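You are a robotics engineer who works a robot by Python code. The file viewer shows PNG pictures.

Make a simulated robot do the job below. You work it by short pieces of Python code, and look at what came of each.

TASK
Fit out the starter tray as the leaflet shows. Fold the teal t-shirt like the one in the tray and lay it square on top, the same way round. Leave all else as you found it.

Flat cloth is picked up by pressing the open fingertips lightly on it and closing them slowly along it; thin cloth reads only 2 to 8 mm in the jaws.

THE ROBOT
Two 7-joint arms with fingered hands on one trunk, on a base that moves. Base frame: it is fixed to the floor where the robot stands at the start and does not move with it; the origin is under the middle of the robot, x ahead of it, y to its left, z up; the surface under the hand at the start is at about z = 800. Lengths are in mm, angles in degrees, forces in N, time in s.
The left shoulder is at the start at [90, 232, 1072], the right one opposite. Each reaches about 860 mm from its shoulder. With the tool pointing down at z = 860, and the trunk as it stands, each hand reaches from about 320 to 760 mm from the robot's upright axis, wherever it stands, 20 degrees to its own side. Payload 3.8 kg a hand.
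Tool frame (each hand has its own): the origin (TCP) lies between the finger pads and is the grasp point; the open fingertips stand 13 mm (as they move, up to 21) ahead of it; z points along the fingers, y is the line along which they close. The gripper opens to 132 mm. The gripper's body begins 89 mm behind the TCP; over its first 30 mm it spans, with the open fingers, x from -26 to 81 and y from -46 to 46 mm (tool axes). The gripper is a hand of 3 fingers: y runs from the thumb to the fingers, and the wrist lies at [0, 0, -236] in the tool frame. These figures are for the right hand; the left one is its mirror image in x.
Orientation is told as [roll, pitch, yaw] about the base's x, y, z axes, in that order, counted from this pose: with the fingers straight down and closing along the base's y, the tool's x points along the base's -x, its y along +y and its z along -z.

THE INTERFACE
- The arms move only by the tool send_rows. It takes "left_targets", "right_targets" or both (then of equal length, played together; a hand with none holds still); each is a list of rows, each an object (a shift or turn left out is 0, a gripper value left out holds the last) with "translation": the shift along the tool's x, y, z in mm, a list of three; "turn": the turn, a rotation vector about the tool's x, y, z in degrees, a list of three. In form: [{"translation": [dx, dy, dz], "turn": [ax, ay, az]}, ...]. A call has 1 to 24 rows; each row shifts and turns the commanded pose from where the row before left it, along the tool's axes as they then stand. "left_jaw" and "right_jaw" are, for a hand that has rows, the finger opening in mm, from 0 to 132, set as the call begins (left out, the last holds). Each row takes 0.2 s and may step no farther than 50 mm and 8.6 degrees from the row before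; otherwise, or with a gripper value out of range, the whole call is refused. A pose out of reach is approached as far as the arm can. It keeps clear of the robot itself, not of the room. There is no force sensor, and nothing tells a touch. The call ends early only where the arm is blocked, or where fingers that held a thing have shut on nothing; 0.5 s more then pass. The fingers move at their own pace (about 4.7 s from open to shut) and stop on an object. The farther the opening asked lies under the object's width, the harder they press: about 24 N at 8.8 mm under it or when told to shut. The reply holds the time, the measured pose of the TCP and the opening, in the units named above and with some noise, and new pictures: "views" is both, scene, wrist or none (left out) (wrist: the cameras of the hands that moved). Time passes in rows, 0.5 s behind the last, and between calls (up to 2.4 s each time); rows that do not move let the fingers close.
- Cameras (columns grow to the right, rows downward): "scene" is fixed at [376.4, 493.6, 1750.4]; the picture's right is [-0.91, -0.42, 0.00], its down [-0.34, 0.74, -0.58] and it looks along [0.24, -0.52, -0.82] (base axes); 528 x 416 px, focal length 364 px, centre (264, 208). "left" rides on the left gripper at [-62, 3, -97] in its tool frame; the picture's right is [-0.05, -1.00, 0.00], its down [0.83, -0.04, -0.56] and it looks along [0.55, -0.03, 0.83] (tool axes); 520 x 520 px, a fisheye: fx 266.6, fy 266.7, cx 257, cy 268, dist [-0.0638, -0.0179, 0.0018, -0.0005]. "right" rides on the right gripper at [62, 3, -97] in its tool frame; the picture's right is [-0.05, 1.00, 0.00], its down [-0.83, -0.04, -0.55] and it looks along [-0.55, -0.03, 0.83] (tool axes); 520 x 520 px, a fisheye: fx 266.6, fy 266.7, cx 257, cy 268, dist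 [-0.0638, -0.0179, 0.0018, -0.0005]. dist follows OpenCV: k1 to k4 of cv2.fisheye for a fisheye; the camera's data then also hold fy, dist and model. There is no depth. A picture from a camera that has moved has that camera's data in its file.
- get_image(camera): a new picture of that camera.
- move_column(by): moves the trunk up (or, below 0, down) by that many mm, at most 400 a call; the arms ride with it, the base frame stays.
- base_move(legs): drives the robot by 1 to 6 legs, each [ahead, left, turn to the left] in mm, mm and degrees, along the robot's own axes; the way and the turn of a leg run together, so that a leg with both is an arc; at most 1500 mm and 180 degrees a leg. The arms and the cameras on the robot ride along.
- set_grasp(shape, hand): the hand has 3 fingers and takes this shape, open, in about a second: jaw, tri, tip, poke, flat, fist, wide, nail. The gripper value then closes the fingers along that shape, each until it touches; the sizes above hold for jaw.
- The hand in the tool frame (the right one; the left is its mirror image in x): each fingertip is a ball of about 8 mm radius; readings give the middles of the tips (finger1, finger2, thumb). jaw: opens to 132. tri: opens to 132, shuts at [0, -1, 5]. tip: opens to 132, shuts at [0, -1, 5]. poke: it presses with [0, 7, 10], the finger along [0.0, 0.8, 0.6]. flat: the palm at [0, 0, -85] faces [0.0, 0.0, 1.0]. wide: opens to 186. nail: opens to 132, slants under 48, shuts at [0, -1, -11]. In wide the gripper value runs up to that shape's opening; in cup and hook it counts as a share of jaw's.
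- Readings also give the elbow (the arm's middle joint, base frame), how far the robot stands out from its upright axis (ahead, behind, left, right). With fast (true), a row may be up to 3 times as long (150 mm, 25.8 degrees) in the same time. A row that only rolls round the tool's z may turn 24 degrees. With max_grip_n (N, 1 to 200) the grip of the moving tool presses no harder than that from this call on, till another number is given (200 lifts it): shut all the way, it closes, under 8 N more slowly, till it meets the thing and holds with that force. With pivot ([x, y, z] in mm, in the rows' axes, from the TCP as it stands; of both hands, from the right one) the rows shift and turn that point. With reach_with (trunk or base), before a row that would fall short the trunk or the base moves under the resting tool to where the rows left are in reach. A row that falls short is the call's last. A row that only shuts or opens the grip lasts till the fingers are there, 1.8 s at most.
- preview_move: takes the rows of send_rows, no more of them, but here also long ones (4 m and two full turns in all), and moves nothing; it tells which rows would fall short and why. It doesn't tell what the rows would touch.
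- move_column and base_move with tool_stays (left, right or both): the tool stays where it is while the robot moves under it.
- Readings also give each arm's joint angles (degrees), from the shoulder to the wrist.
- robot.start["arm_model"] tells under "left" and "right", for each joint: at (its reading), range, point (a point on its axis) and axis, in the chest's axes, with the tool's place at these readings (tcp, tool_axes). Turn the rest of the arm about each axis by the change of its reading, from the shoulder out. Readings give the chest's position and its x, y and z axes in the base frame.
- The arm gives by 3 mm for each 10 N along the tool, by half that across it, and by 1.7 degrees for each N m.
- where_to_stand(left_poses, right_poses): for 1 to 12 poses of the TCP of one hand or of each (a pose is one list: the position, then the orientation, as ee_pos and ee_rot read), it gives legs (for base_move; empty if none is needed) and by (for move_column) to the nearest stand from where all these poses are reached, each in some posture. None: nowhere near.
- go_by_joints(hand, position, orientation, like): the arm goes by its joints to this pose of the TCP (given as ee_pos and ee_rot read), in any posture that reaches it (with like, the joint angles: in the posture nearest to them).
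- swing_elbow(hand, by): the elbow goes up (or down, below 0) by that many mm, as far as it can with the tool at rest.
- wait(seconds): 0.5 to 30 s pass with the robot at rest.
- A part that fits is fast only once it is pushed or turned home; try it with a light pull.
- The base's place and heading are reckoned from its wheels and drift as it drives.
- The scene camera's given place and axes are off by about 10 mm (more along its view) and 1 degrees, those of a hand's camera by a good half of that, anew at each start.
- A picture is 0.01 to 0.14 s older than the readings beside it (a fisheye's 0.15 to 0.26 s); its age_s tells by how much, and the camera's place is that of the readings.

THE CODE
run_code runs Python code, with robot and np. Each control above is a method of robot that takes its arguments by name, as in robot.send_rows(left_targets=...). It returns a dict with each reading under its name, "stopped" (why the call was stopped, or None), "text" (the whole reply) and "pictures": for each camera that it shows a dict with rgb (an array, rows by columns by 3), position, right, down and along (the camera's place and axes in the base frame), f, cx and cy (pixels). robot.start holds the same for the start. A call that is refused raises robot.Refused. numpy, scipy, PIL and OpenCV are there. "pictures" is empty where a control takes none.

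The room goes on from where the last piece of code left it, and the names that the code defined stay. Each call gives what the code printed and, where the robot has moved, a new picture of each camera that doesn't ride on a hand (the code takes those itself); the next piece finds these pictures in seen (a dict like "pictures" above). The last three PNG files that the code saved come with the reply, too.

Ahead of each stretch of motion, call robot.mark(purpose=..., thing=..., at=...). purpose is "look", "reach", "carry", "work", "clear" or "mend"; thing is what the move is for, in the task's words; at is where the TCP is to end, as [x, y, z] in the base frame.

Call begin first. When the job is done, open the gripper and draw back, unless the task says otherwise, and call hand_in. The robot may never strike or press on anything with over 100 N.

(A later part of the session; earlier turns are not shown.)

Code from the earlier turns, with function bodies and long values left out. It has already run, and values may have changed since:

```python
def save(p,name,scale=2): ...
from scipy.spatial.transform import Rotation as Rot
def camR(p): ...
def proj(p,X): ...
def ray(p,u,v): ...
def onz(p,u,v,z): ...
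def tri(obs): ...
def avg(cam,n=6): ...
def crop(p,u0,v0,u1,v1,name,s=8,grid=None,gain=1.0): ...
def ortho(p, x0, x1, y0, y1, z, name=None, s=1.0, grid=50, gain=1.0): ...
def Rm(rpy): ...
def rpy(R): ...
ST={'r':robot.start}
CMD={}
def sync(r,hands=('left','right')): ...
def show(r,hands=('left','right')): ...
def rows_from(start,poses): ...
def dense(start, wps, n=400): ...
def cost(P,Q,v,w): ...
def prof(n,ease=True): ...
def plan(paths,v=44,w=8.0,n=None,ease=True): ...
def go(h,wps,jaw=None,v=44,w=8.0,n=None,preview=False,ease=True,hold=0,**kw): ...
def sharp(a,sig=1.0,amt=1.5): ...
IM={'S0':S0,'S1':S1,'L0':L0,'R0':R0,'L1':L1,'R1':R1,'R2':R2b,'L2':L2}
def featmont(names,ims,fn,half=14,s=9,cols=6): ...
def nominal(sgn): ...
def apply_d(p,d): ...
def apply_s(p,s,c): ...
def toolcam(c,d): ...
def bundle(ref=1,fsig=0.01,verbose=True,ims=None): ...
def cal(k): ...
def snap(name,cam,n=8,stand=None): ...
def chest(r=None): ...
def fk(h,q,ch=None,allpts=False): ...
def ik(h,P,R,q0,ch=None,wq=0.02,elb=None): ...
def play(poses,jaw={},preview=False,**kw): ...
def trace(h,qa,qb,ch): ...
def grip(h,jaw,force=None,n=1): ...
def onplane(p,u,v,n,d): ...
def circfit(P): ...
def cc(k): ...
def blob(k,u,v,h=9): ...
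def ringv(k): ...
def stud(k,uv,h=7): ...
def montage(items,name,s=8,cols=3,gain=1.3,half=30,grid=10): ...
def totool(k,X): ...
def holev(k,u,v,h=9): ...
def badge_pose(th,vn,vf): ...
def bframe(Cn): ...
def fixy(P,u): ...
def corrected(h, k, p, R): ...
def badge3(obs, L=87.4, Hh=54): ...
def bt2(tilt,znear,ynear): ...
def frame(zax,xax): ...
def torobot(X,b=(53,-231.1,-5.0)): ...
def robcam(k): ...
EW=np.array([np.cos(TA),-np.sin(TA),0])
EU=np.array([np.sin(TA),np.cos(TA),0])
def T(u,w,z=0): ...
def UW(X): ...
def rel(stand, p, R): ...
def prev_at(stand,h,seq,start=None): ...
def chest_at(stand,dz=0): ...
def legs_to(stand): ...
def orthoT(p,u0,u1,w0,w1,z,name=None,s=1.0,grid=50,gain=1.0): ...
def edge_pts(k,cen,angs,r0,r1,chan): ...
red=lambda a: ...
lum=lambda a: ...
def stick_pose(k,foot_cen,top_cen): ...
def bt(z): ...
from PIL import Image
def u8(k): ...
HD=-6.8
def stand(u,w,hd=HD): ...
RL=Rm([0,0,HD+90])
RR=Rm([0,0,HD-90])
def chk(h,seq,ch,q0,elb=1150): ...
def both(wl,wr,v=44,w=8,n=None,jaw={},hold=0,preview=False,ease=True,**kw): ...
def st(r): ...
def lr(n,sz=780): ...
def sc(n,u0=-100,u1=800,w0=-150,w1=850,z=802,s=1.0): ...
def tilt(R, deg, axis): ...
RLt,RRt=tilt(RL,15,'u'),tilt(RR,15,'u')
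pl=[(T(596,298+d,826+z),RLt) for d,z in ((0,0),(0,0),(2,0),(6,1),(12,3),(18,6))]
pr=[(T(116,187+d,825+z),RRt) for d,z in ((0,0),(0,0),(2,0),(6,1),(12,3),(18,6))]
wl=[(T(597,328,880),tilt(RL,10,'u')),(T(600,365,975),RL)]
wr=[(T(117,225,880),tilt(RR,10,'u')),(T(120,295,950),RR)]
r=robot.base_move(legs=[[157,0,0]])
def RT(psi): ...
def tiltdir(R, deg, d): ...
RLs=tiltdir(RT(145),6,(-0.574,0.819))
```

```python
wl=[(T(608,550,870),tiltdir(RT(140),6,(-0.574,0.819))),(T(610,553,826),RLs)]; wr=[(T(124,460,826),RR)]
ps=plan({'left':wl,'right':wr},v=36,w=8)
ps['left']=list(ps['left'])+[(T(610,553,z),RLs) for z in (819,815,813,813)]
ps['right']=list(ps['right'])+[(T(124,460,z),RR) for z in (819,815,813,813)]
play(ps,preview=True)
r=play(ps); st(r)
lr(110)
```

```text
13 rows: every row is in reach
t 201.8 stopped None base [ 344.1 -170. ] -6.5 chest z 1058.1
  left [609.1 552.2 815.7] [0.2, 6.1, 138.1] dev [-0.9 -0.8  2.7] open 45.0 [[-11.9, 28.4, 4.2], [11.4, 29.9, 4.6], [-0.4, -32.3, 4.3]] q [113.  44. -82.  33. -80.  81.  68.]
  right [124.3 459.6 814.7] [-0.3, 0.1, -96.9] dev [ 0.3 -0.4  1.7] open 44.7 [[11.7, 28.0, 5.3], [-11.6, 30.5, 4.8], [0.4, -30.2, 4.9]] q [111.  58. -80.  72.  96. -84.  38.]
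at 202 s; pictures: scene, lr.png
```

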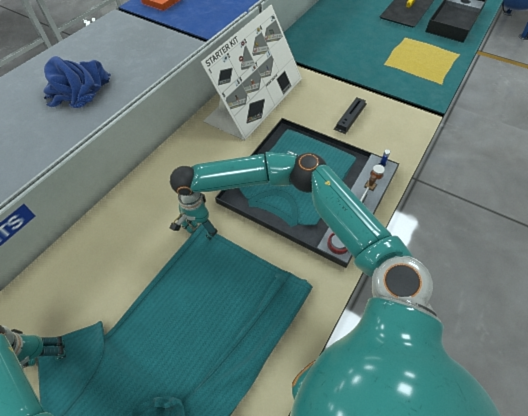

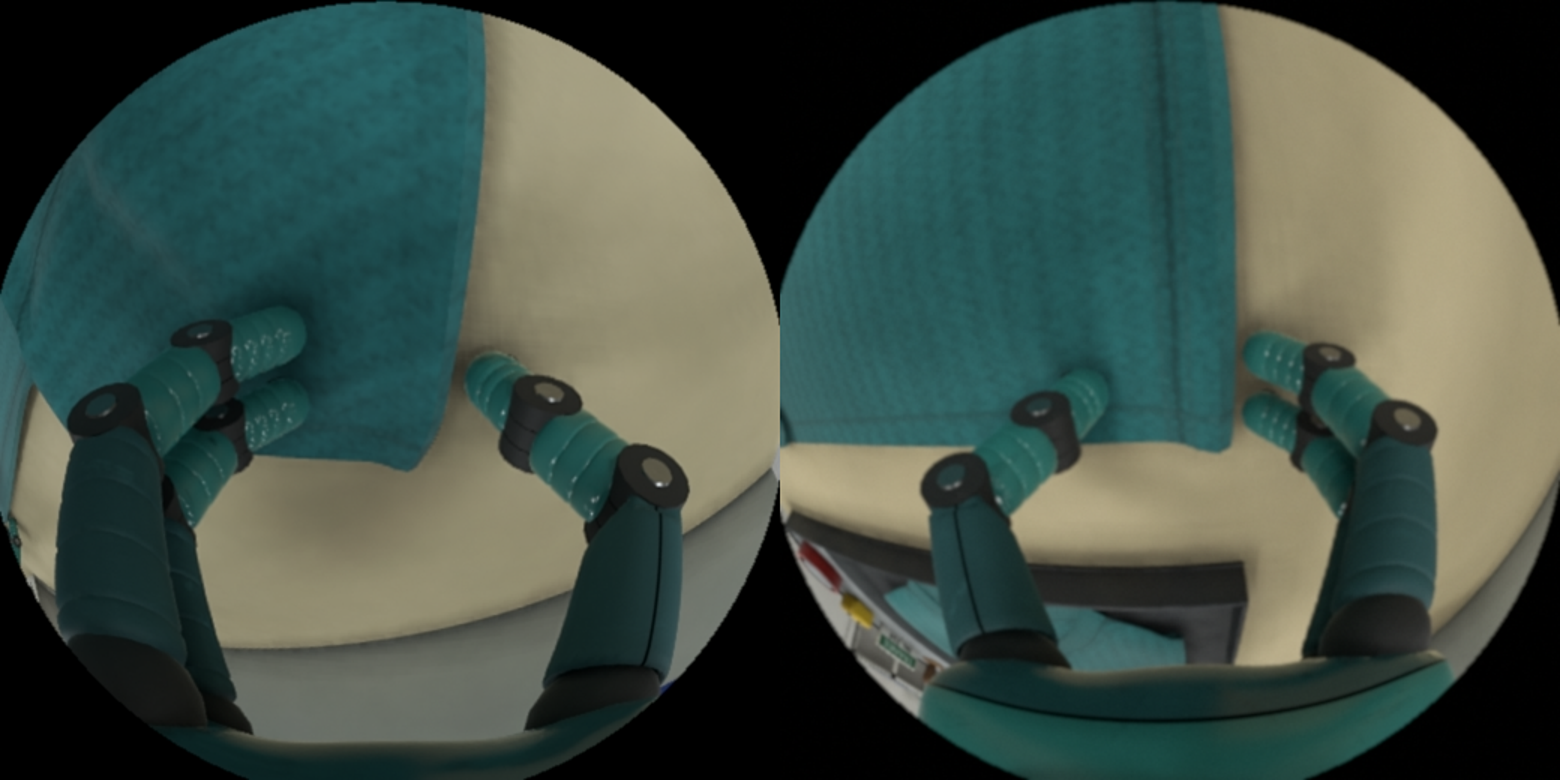

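```python
robot.mark(purpose='work',thing='teal t-shirt',at=[float(x) for x in T(610,190,826)])
pl=(T(610,553,813),RLs); pr=(T(124,460,812.5),RR)
r=play({'left':[pl]*9,'right':[pr]*9},jaw={'left':0,'right':0}); st(r)
snap('L111','left'); snap('R111','right')
r=both([(T(610,552,826),RLs),(T(610,545,850),RLs)],[(T(124,459,826),RR),(T(124,454,845),RR)],v=12,hold=1)
snap('L112','left'); snap('R112','right')
Image.fromarray(np.vstack([np.hstack([u8('L111'),u8('R111')]),np.hstack([u8('L112'),u8('R112')])])).resize((1400,1400),Image.BICUBIC).save('lr.png')
```

```text
t 206.1 stopped None base [ 344.1 -170. ] -6.5 chest z 1058.1
  left [609.1 552.1 815.5] [0.1, 6.1, 138.0] dev [-0.9 -0.9  2.5] open 0.0 [[-12.8, 12.0, 1.1], [11.6, 4.1, 6.5], [-0.6, 2.8, 0.2]] q [113.  44. -82.  33. -80.  81.  68.]
  right [124.1 458.9 813.9] [0.2, 0.0, -96.9] dev [ 0.1 -1.1  1.4] open 8.4 [[11.5, -5.0, 2.4], [-12.5, -3.7, 1.5], [0.3, -19.8, 2.8]] q [111.  58. -80.  72.  95. -84.  39.]
t 207.8 stopped None base [ 344.1 -170. ] -6.5 chest z 1058.0
  left [609.7 544.9 850.8] [0.0, 6.0, 138.0] dev [-0.3 -0.1  0.8] open 0.0 [[-11.5, 12.8, 2.2], [11.1, -0.1, 3.6], [-0.2, 5.3, -0.8]] q [115.  48. -82.  39. -80.  84.  71.]
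  right [124.5 453.5 845. ] [0.2, 0.0, -96.9] dev [ 0.5 -0.5  0. ] open 7.8 [[11.5, -5.0, 2.4], [-12.5, -3.7, 1.5], [0.3, -19.8, 2.8]] q [113.  60. -79.  75.  96. -87.  40.]
at 208 s; pictures: scene, lr.png
```

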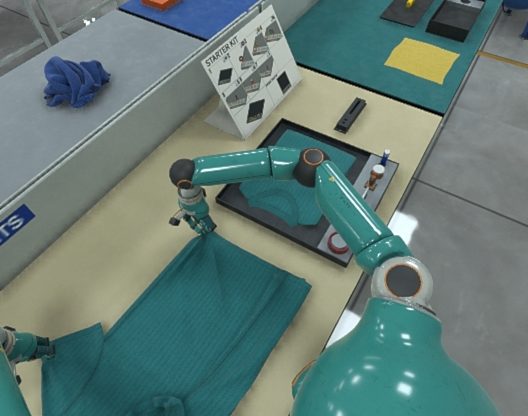

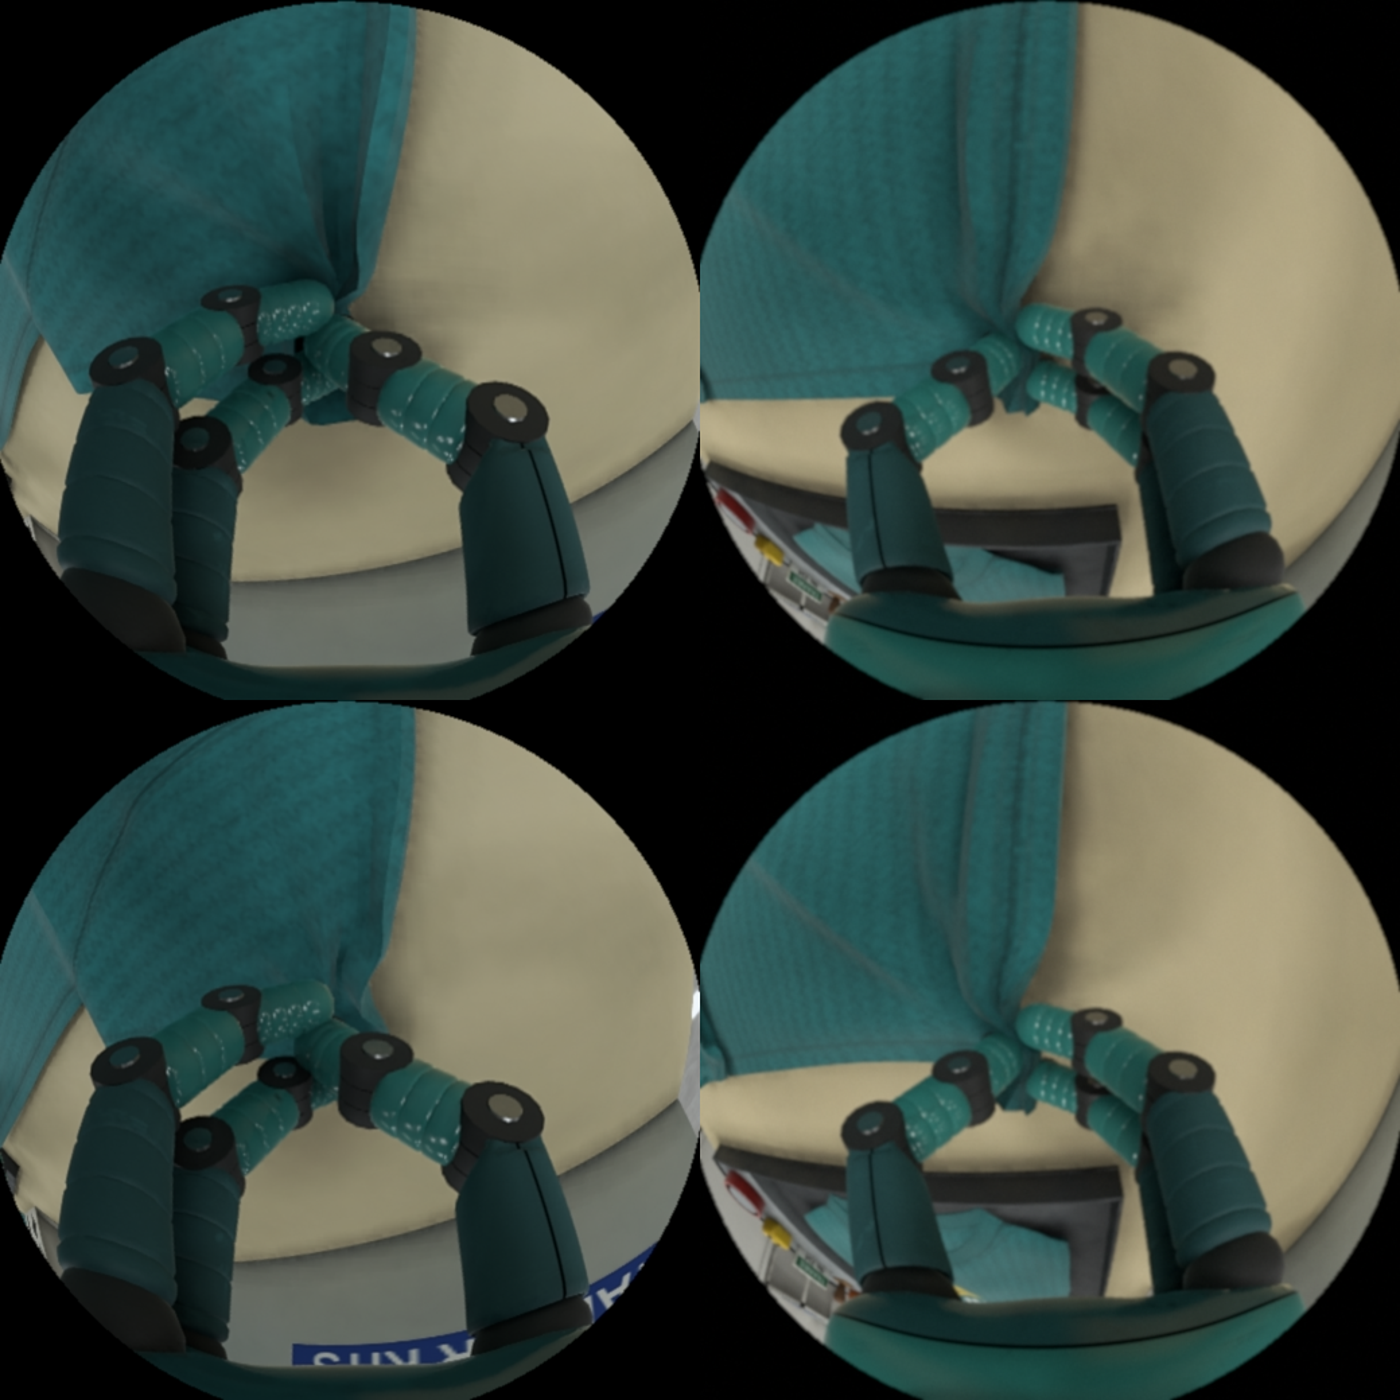

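```python
def bright(k,box,s=4,g=1.6):
    a=np.clip(IM[k]['rgb']*g,0,255).astype('uint8')[box[1]:box[3],box[0]:box[2]]
    return np.array(Image.fromarray(a).resize((a.shape[1]*s,a.shape[0]*s),Image.BICUBIC))
Image.fromarray(np.hstack([bright('L111',(160,130,340,330)),bright('L112',(160,130,340,330))])).save('l.png')
snap('S112','scene')
Image.fromarray(bright('S112',(0,290,130,410),8,1.3)).save('s.png')
```

```text
at 208 s; pictures: l.png, s.png
```

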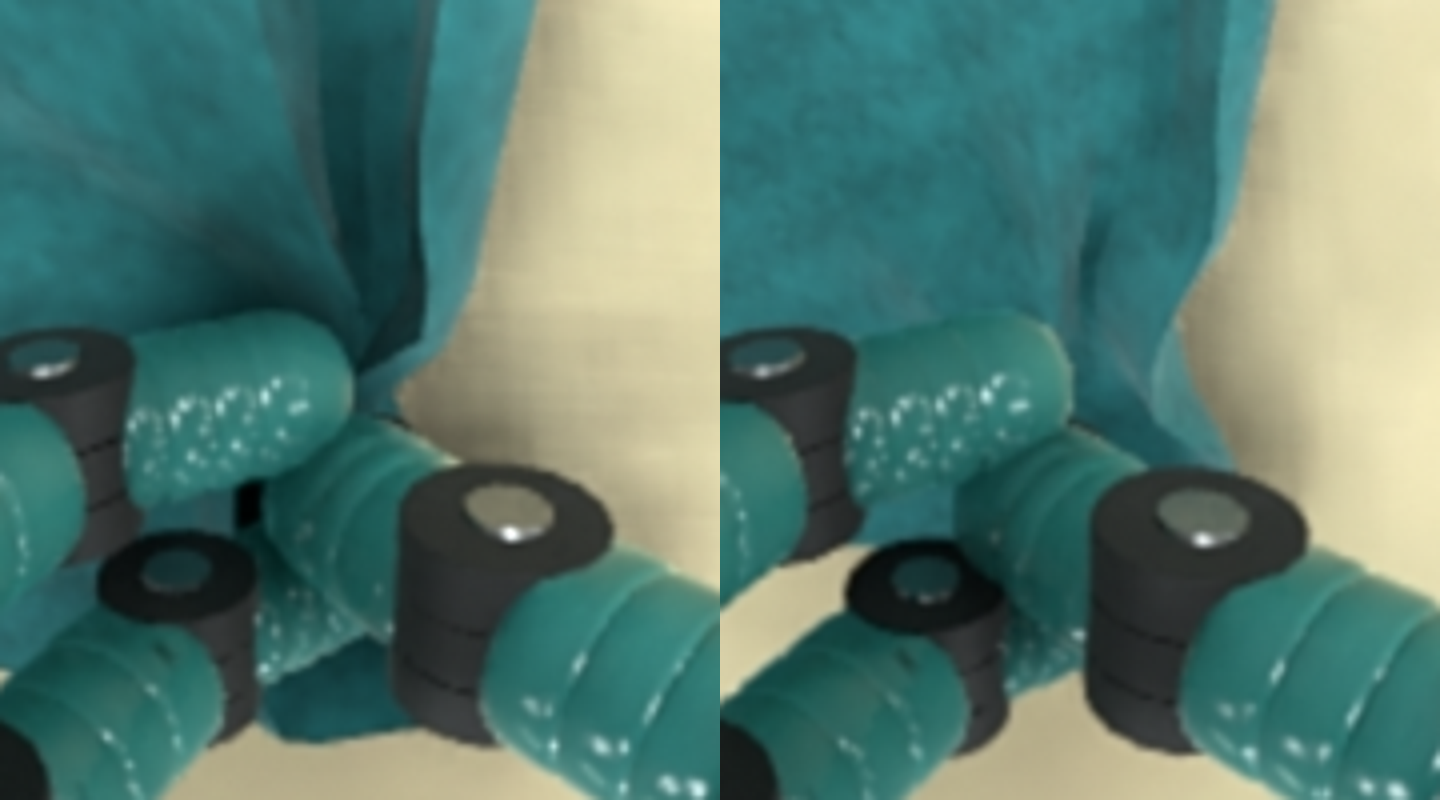

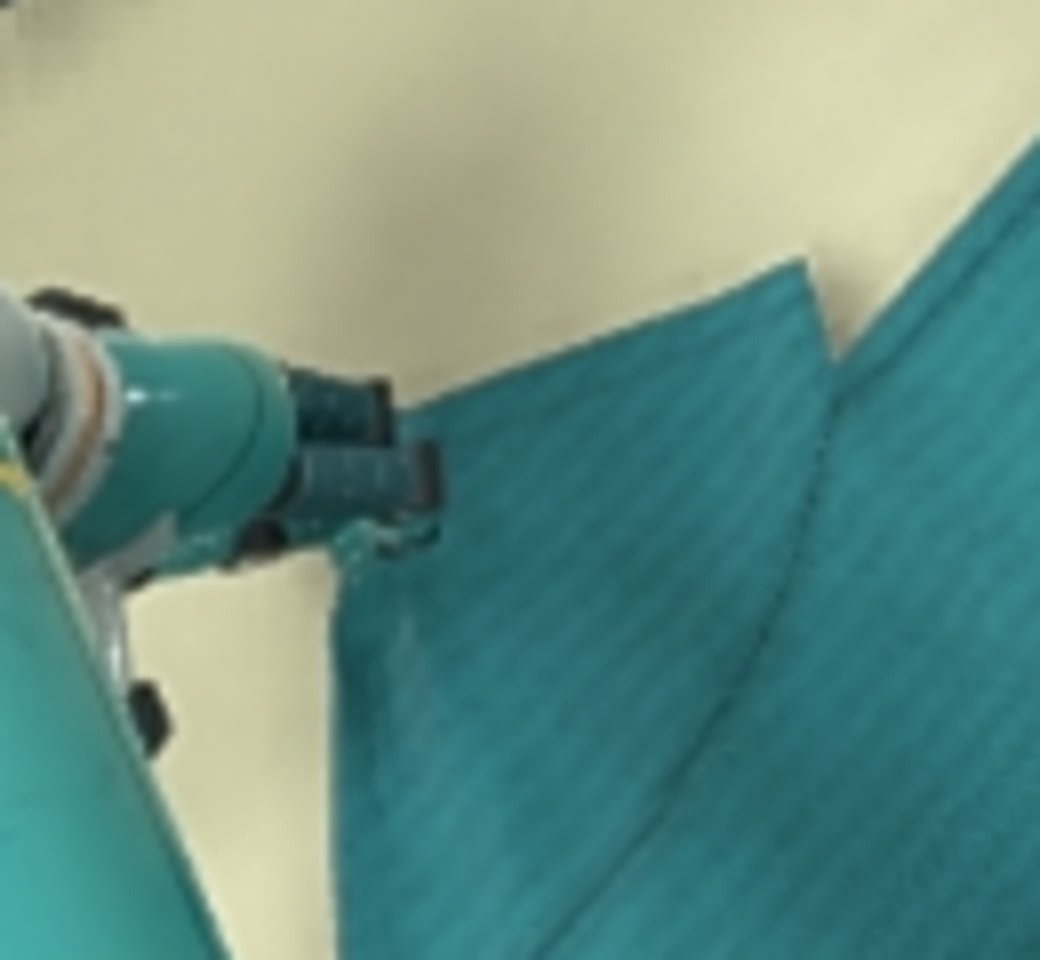

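```python
robot.mark(purpose='mend',thing='teal t-shirt',at=[float(x) for x in T(608,548,813)])
p0,R0=CMD['left']
# roll about the tool's own z (up to 24 deg a row), keeping the small lean
rows=[(p0,R0@Rot.from_euler('z',a,degrees=True).as_matrix()) for a in np.linspace(0,180,9)[1:]]
print([np.round(rpy(x[1])) for x in rows])
lt=[{'translation':[0,0,0],'turn':[0,0,22.5]}]*8+[{'translation':[0,0,0],'turn':[0,0,0]}]
print(robot.preview_move(left_targets=lt)['text'][:100])
print(ST['r'].get('left joints allow a turn about the tool\'s z of'))
```

```text
[array([ -2.,   6., 116.]), array([-4.,  4., 93.]), array([-6.,  2., 71.]), array([-6.,  0., 48.]), array([-6., -2., 26.]), array([-4., -4.,  3.]), array([ -2.,  -6., -19.]), array([ -0.,  -6., -42.])]
every row is in reach
left fingertips at the last pose, as now bent (base frame): [[952.0, 543.0, 84
[240.0, -100.0]
at 208 s; pictures: scene
```

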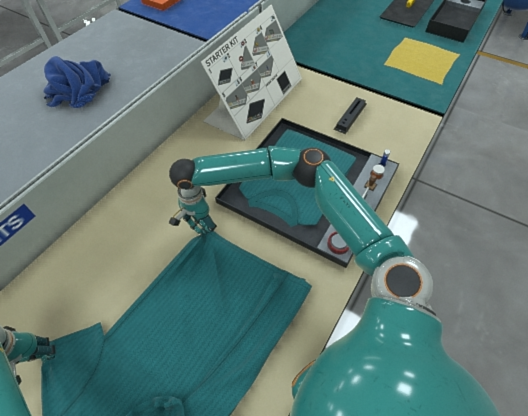

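```python
r=play({'left':rows+[rows[-1]]},jaw={'left':44}); st(r)
snap('L113','left')
Image.fromarray(u8('L113')).resize((900,900),Image.BICUBIC).save('l.png')
orthoT(cc('L113'),500,720,450,650,805,'oL.png',s=4,gain=1.3)
```

```text
t 210.1 stopped None base [ 344.1 -170. ] -6.5 chest z 1058.0
  left [609.5 544.8 850.6] [0.0, -6.0, -42.1] dev [-0.5 -0.2  0.6] open 43.8 [[-11.5, 29.8, 4.7], [12.0, 30.0, 4.8], [-0.2, -30.5, 4.3]] q [ 114.   48.  -76.   39.  -85.   85. -109.]
  right [124.6 453.4 844.8] [0.2, 0.0, -96.9] dev [ 0.6 -0.6 -0.2] open 7.8 [[11.5, -5.0, 2.4], [-12.5, -3.7, 1.5], [0.3, -19.8, 2.8]] q [113.  60. -79.  75.  96. -87.  40.]
at 210 s; pictures: scene, l.png, oL.png
```

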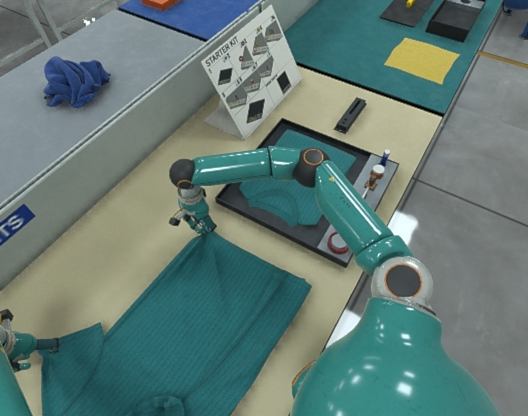

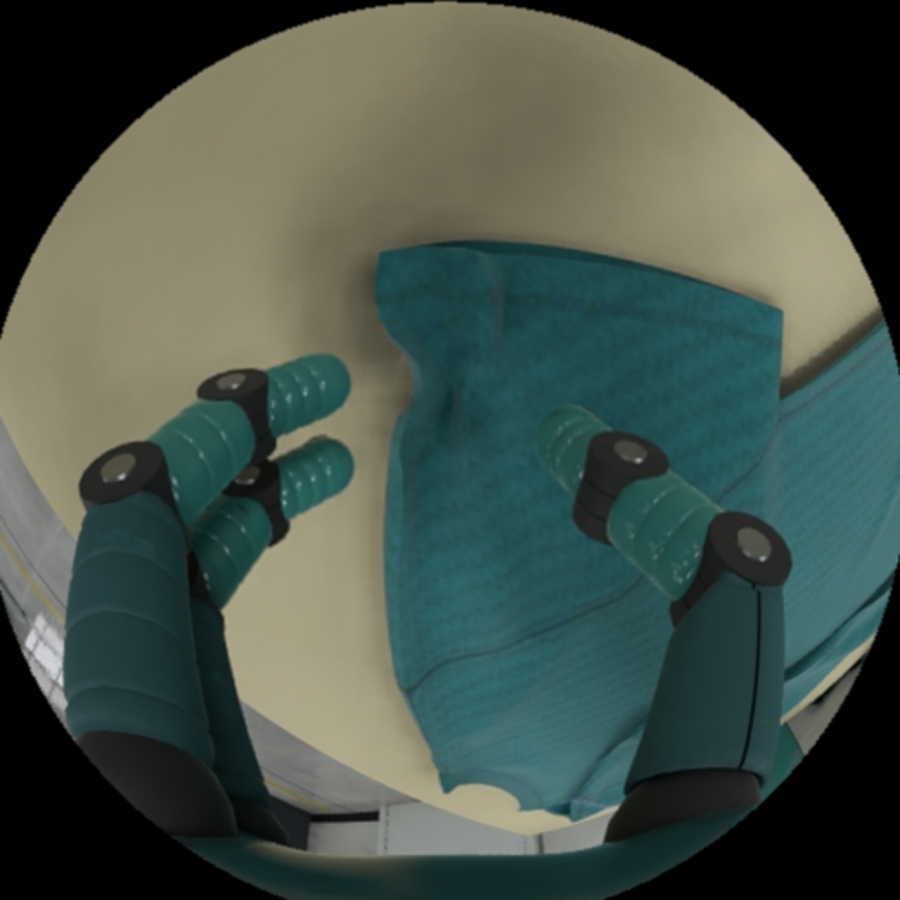

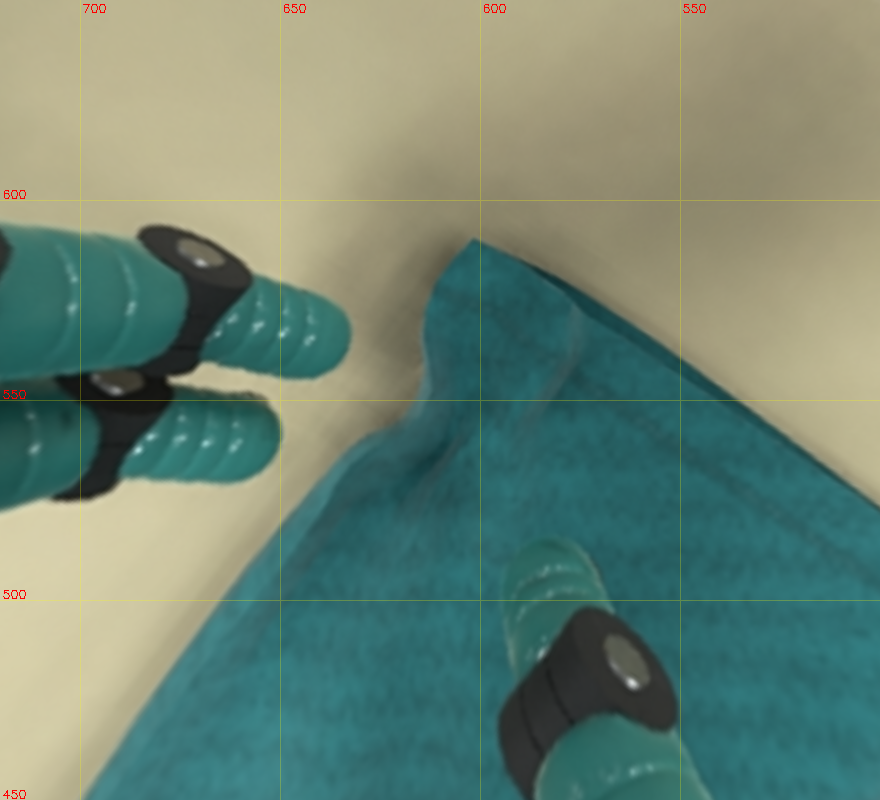

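```python
RLs=RT(-37)
ps={'left':[(T(608,539,838),tiltdir(RLs,3,(-0.574,0.819))),(T(606,535,826),RLs)]+[(T(606,535,z),RLs) for z in (819,815,812,812)]}
play(ps,preview=True)
r=play(ps); st(r)
snap('L114','left')
if not ST['bad'] and 0.8<r['left_ee_pos'][2]-812<4.5:
    r=play({'left':[ps['left'][-1]]*9},jaw={'left':0}); st(r)
snap('L115','left')
Image.fromarray(np.hstack([u8('L114'),u8('L115')])).resize((1560,780),Image.BICUBIC).save('lr.png')
```

```text
6 rows: every row is in reach
t 211.4 stopped None base [ 344.1 -170. ] -6.5 chest z 1058.1
  left [605.9 534.1 815.1] [-0.1, 0.0, -43.8] dev [-0.1 -0.9  3.1] open 43.8 [[-11.5, 29.8, 4.7], [12.0, 30.0, 4.8], [-0.2, -30.5, 4.3]] q [ 112.   42.  -78.   32.  -86.   88. -113.]
  right [124.4 453.3 845.1] [0.2, 0.0, -96.9] dev [ 0.4 -0.7  0.1] open 7.8 [[11.5, -5.0, 2.4], [-12.5, -3.7, 1.5], [0.3, -19.8, 2.8]] q [113.  60. -79.  75.  96. -87.  40.]
t 215.6 stopped None base [ 344.1 -170. ] -6.5 chest z 1058.1
  left [604.5 533.8 813.8] [-0.2, 0.0, -43.9] dev [-1.5 -1.2  1.8] open 9.3 [[-11.9, -4.8, 4.0], [12.7, -3.8, 1.8], [-0.2, -21.1, 1.8]] q [ 112.   42.  -78.   32.  -86.   88. -113.]
  right [124.4 453.2 845. ] [0.2, 0.0, -96.9] dev [ 0.4 -0.8  0. ] open 7.8 [[11.5, -5.0, 2.4], [-12.5, -3.7, 1.5], [0.3, -19.8, 2.8]] q [113.  60. -79.  75.  96. -87.  40.]
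at 216 s; pictures: scene, lr.png
```

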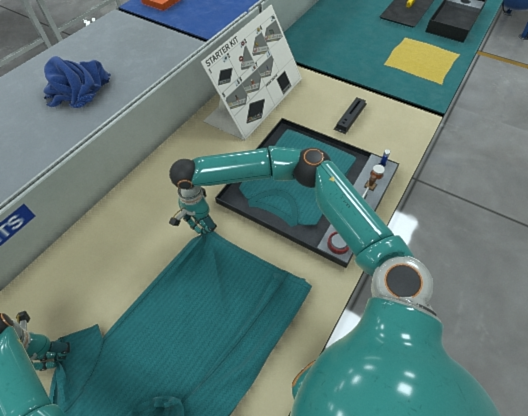

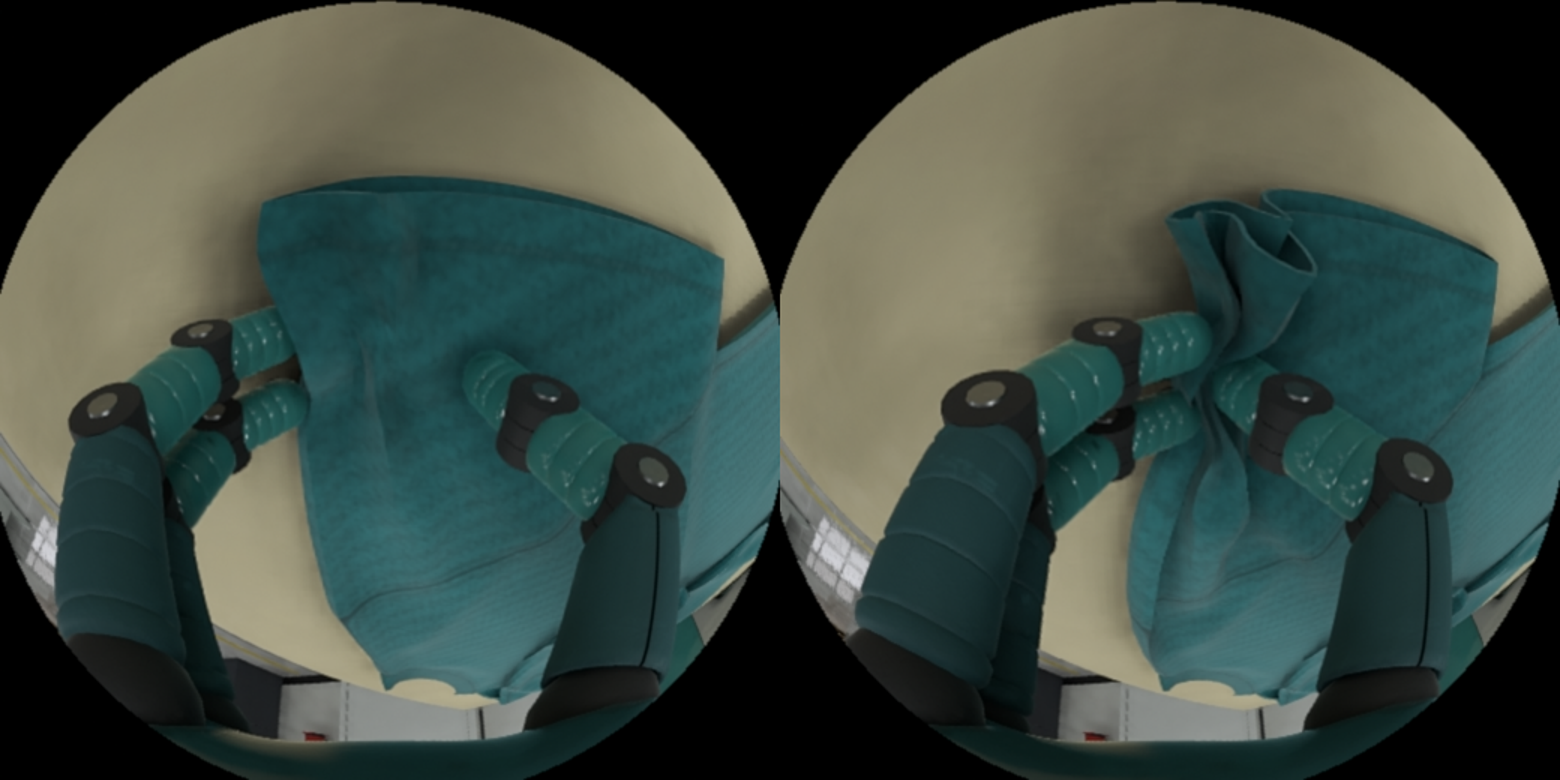

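```python
robot.mark(purpose='work',thing='teal t-shirt',at=[float(x) for x in T(592,238,838)])
def tl(R,deg): return tiltdir(R,deg,(0,1))
wl=[(T(606,530,835),RT(-37)),(T(604,490,900),RT(-48)),(T(602,440,942),RT(-60)),(T(598,385,956),RT(-72)),(T(596,325,932),tl(RT(-86),3)),(T(594,272,885),tl(RT(-100),6)),(T(592,240,845),tl(RT(-110),8))]
wr=[(T(124,450,848),RR),(T(124,432,863),RR),(T(124,410,873),RR),(T(124,387,877),RR),(T(124,360,870),tl(RR,4)),(T(124,337,853),tl(RR,9)),(T(124,321,832),tl(RR,12))]
def synced(wl,wr,ns):
    # same number of rows between matching waypoints for both hands
    out={}
    for h,w in (('left',wl),('right',wr)):
        if not w: continue
        pts=[CMD[h]]+list(w); rows=[]
        for (p0,R0),(p1,R1),n in zip(pts[:-1],pts[1:],ns):
            rv=Rot.from_matrix(R0.T@R1).as_rotvec()
            for i in range(1,n+1): rows.append((p0+(p1-p0)*i/n,R0@Rot.from_rotvec(rv*i/n).as_matrix()))
        out[h]=rows
    return out
ps=synced(wl,wr,[2,3,3,3,3,3,3])
for h in ps: ps[h].append(ps[h][-1])
play(ps,preview=True);
```

```text
21 rows: every row is in reach
at 216 s; pictures: scene
```

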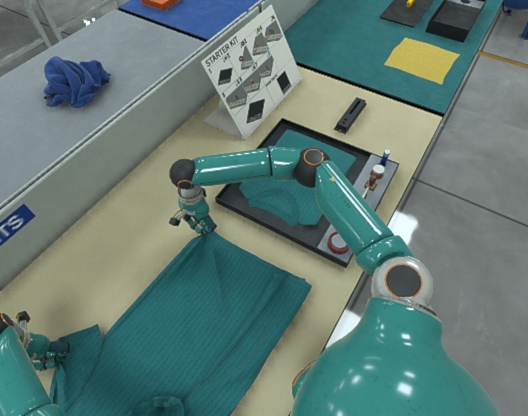

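```python
r=play(ps); st(r)
lr(116); sc(116);
orthoT(cc('L116'),350,850,-20,500,808,'oL.png',s=1.8,gain=1.3)
```

```text
t 220.0 stopped None base [ 344.1 -170. ] -6.5 chest z 1057.2
  left [592.  238.8 845. ] [7.5, 2.6, -116.6] dev [ 0.  -1.2  0. ] open 7.2 [[-11.9, -4.8, 4.0], [12.7, -3.8, 1.8], [-0.2, -19.6, 1.4]] q [ 105.   91.  -73.  137.  -91.   79. -129.]
  right [124.4 320.3 832.1] [12.1, 0.2, -96.9] dev [ 0.4 -0.7  0.1] open 7.5 [[12.2, -4.7, 3.0], [-12.5, -3.7, 1.5], [0.0, -19.8, 2.1]] q [110.  81. -80. 123.  84. -76.  69.]
at 234 s; pictures: scene, lr.png, oS.png, oL.png
```

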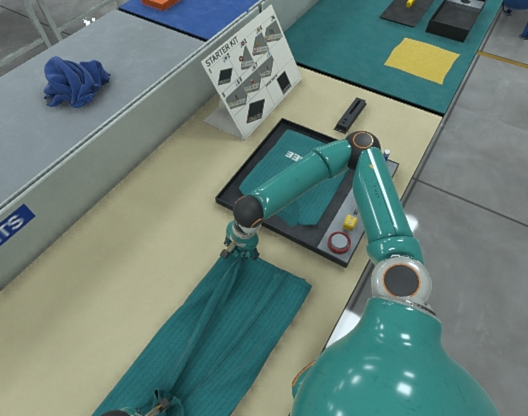

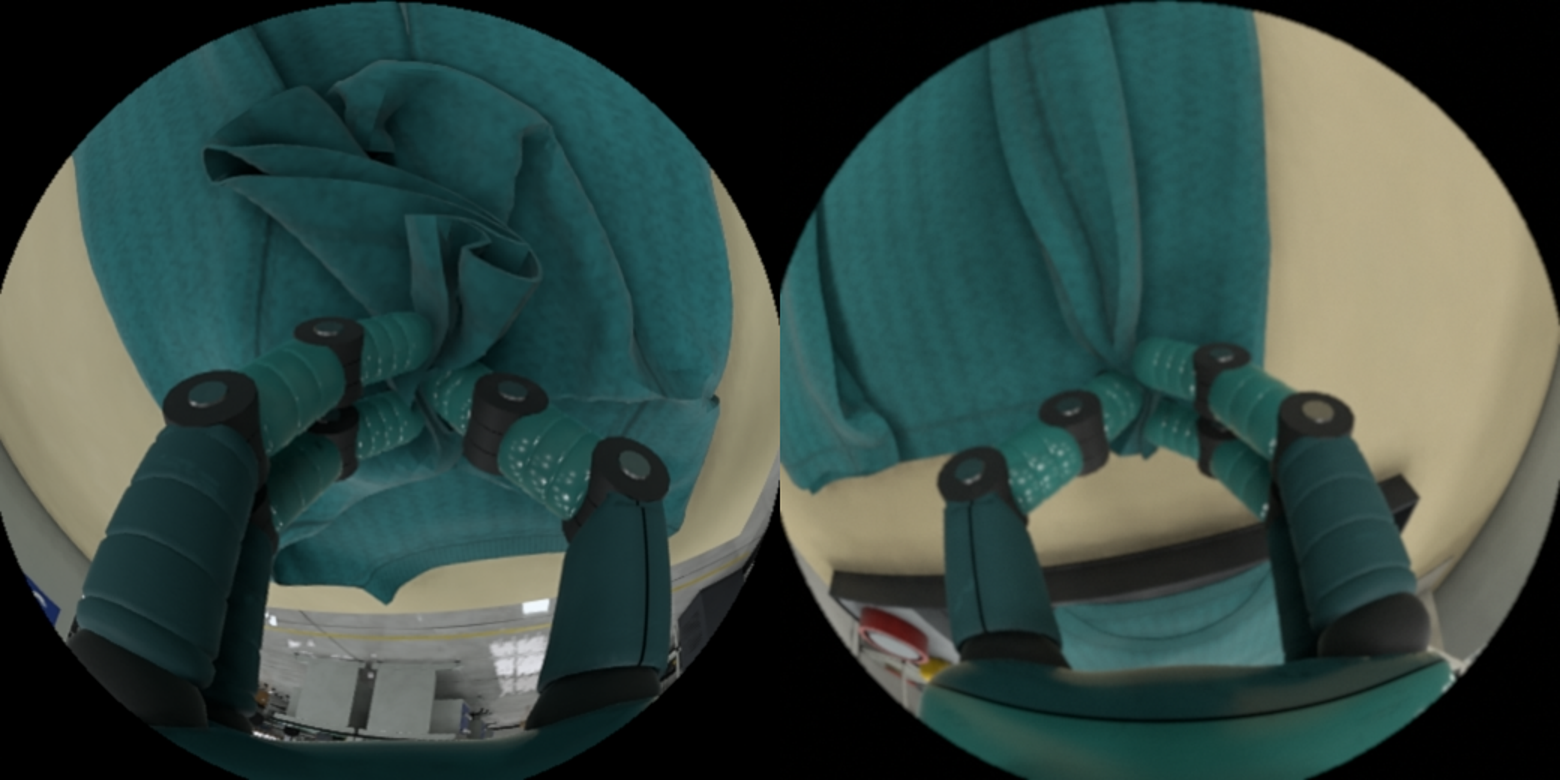

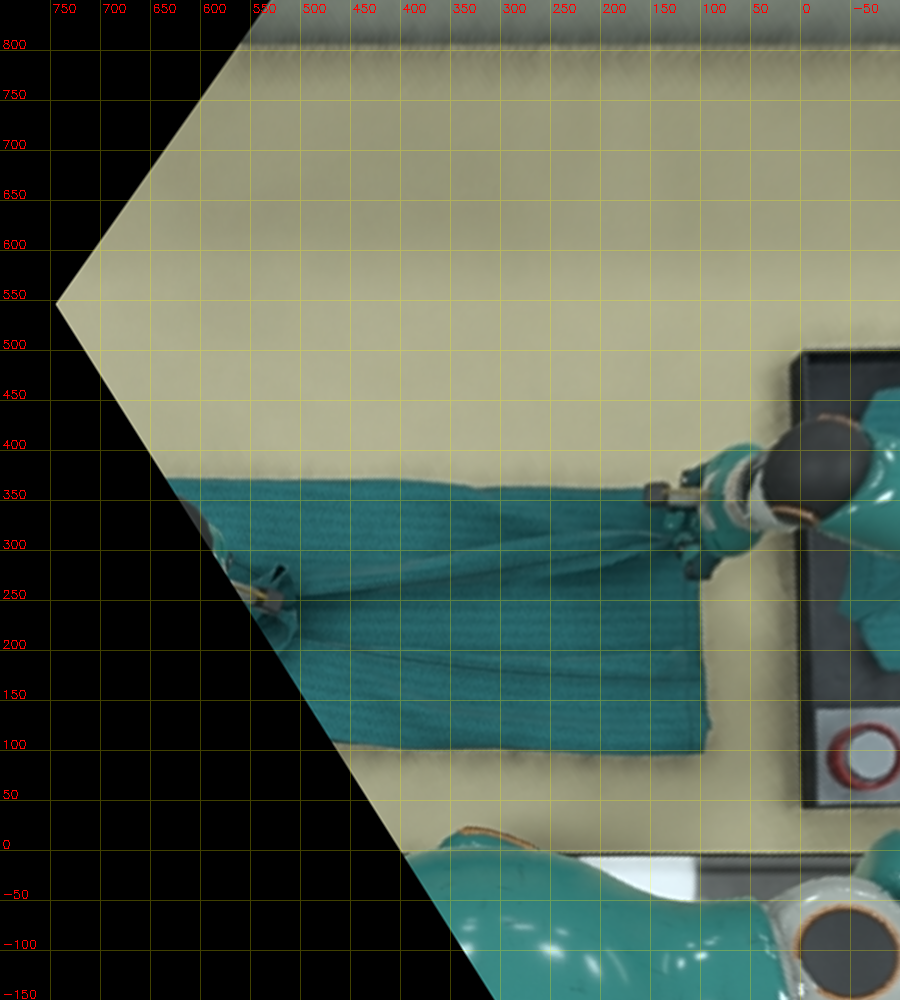

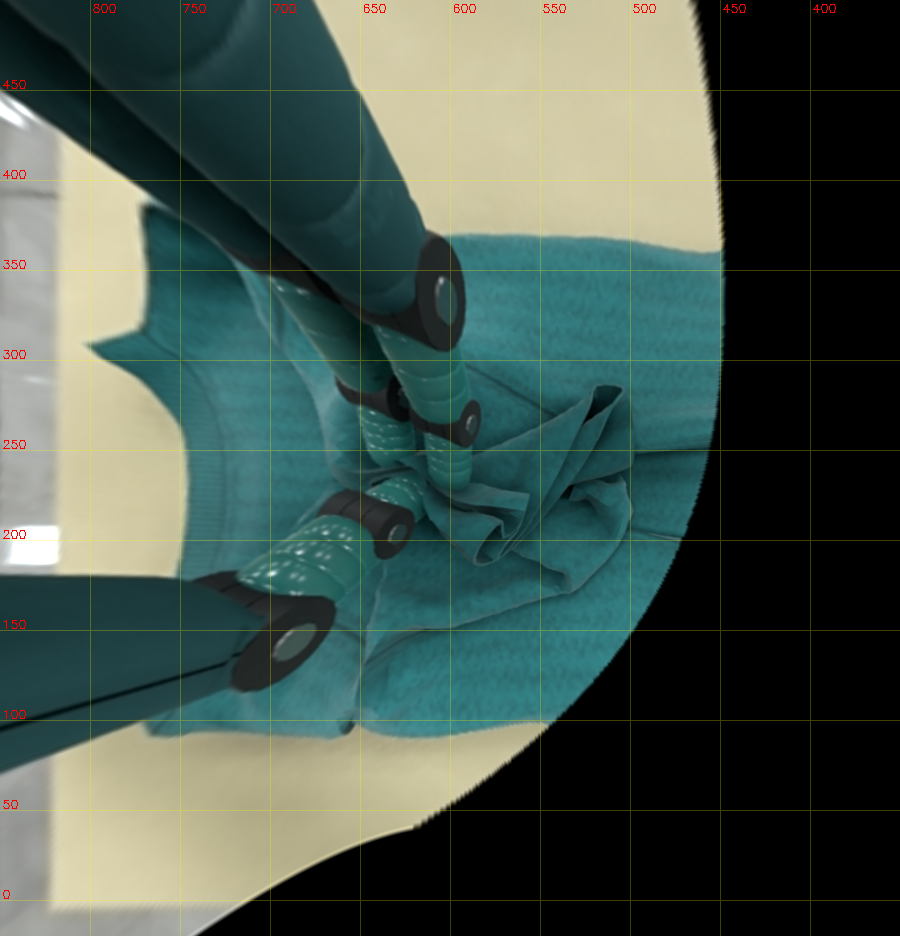

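```python
RLe=tl(RT(-110),8); RRe=tl(RR,12)
ps=synced([(T(592,240,838),RLe)],[(T(124,334,824),RRe)],[3])
r=play(ps); st(r)
robot.mark(purpose='clear',thing='teal t-shirt',at=[float(x) for x in T(592,240,950)])
pl=[(T(592,240-d,838+z),RLe) for d,z in ((0,0),(0,0),(1,0),(3,1),(6,4),(8,12),(8,30),(6,55))]
pr=[(T(124,334-d,824+z),RRe) for d,z in ((0,0),(0,0),(0,0),(0,1),(0,4),(0,12),(0,30),(0,55))]
pl+=[(T(592,240,925),tl(RT(-105),4)),(T(592,250,955),RT(-100)),(T(592,255,970),RT(-96)),(T(592,255,970),RT(-96))]
pr+=[(T(124,325,905),tl(RR,6)),(T(124,315,930),RR),(T(124,310,940),RR),(T(124,310,940),RR)]
play({'left':pl,'right':pr},preview=True)
r=play({'left':pl,'right':pr},jaw={'left':44,'right':44}); st(r)
lr(117); sc(117);
orthoT(cc('L117'),350,850,-20,500,808,'oL.png',s=1.8,gain=1.3)
```

```text
t 238.1 stopped None base [ 344.1 -170. ] -6.5 chest z 1057.2
  left [592.  239.6 838.2] [7.5, 2.5, -116.5] dev [ 0.  -0.4  0.2] open 7.2 [[-11.9, -4.8, 4.0], [12.7, -3.8, 1.8], [-0.2, -19.6, 1.4]] q [ 104.   91.  -74.  137.  -92.   78. -128.]
  right [124.3 333.9 824.2] [12.0, 0.2, -96.9] dev [ 0.3 -0.1  0.2] open 7.2 [[12.4, -4.3, 2.0], [-12.5, -3.7, 1.5], [0.0, -19.8, 2.1]] q [109.  80. -80. 120.  83. -75.  68.]
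12 rows: every row is in reach
t 241.4 stopped None base [ 344.1 -170. ] -6.5 chest z 1058.6
  left [592.2 254.7 971.1] [-0.1, -0.1, -102.9] dev [ 0.2 -0.3  1.1] open 44.4 [[-12.1, 29.7, 6.1], [12.4, 29.9, 5.3], [0.0, -31.7, 3.5]] q [ 120.   88.  -67.  120.  -68.   98. -124.]
  right [123.7 309.5 940.6] [0.4, 0.0, -96.9] dev [-0.3 -0.5  0.6] open 44.4 [[11.7, 30.3, 4.3], [-12.0, 29.4, 5.4], [0.4, -30.8, 4.0]] q [120.  79. -73. 111. 106. -94.  60.]
at 241 s; pictures: scene, lr.png, oS.png, oL.png
```

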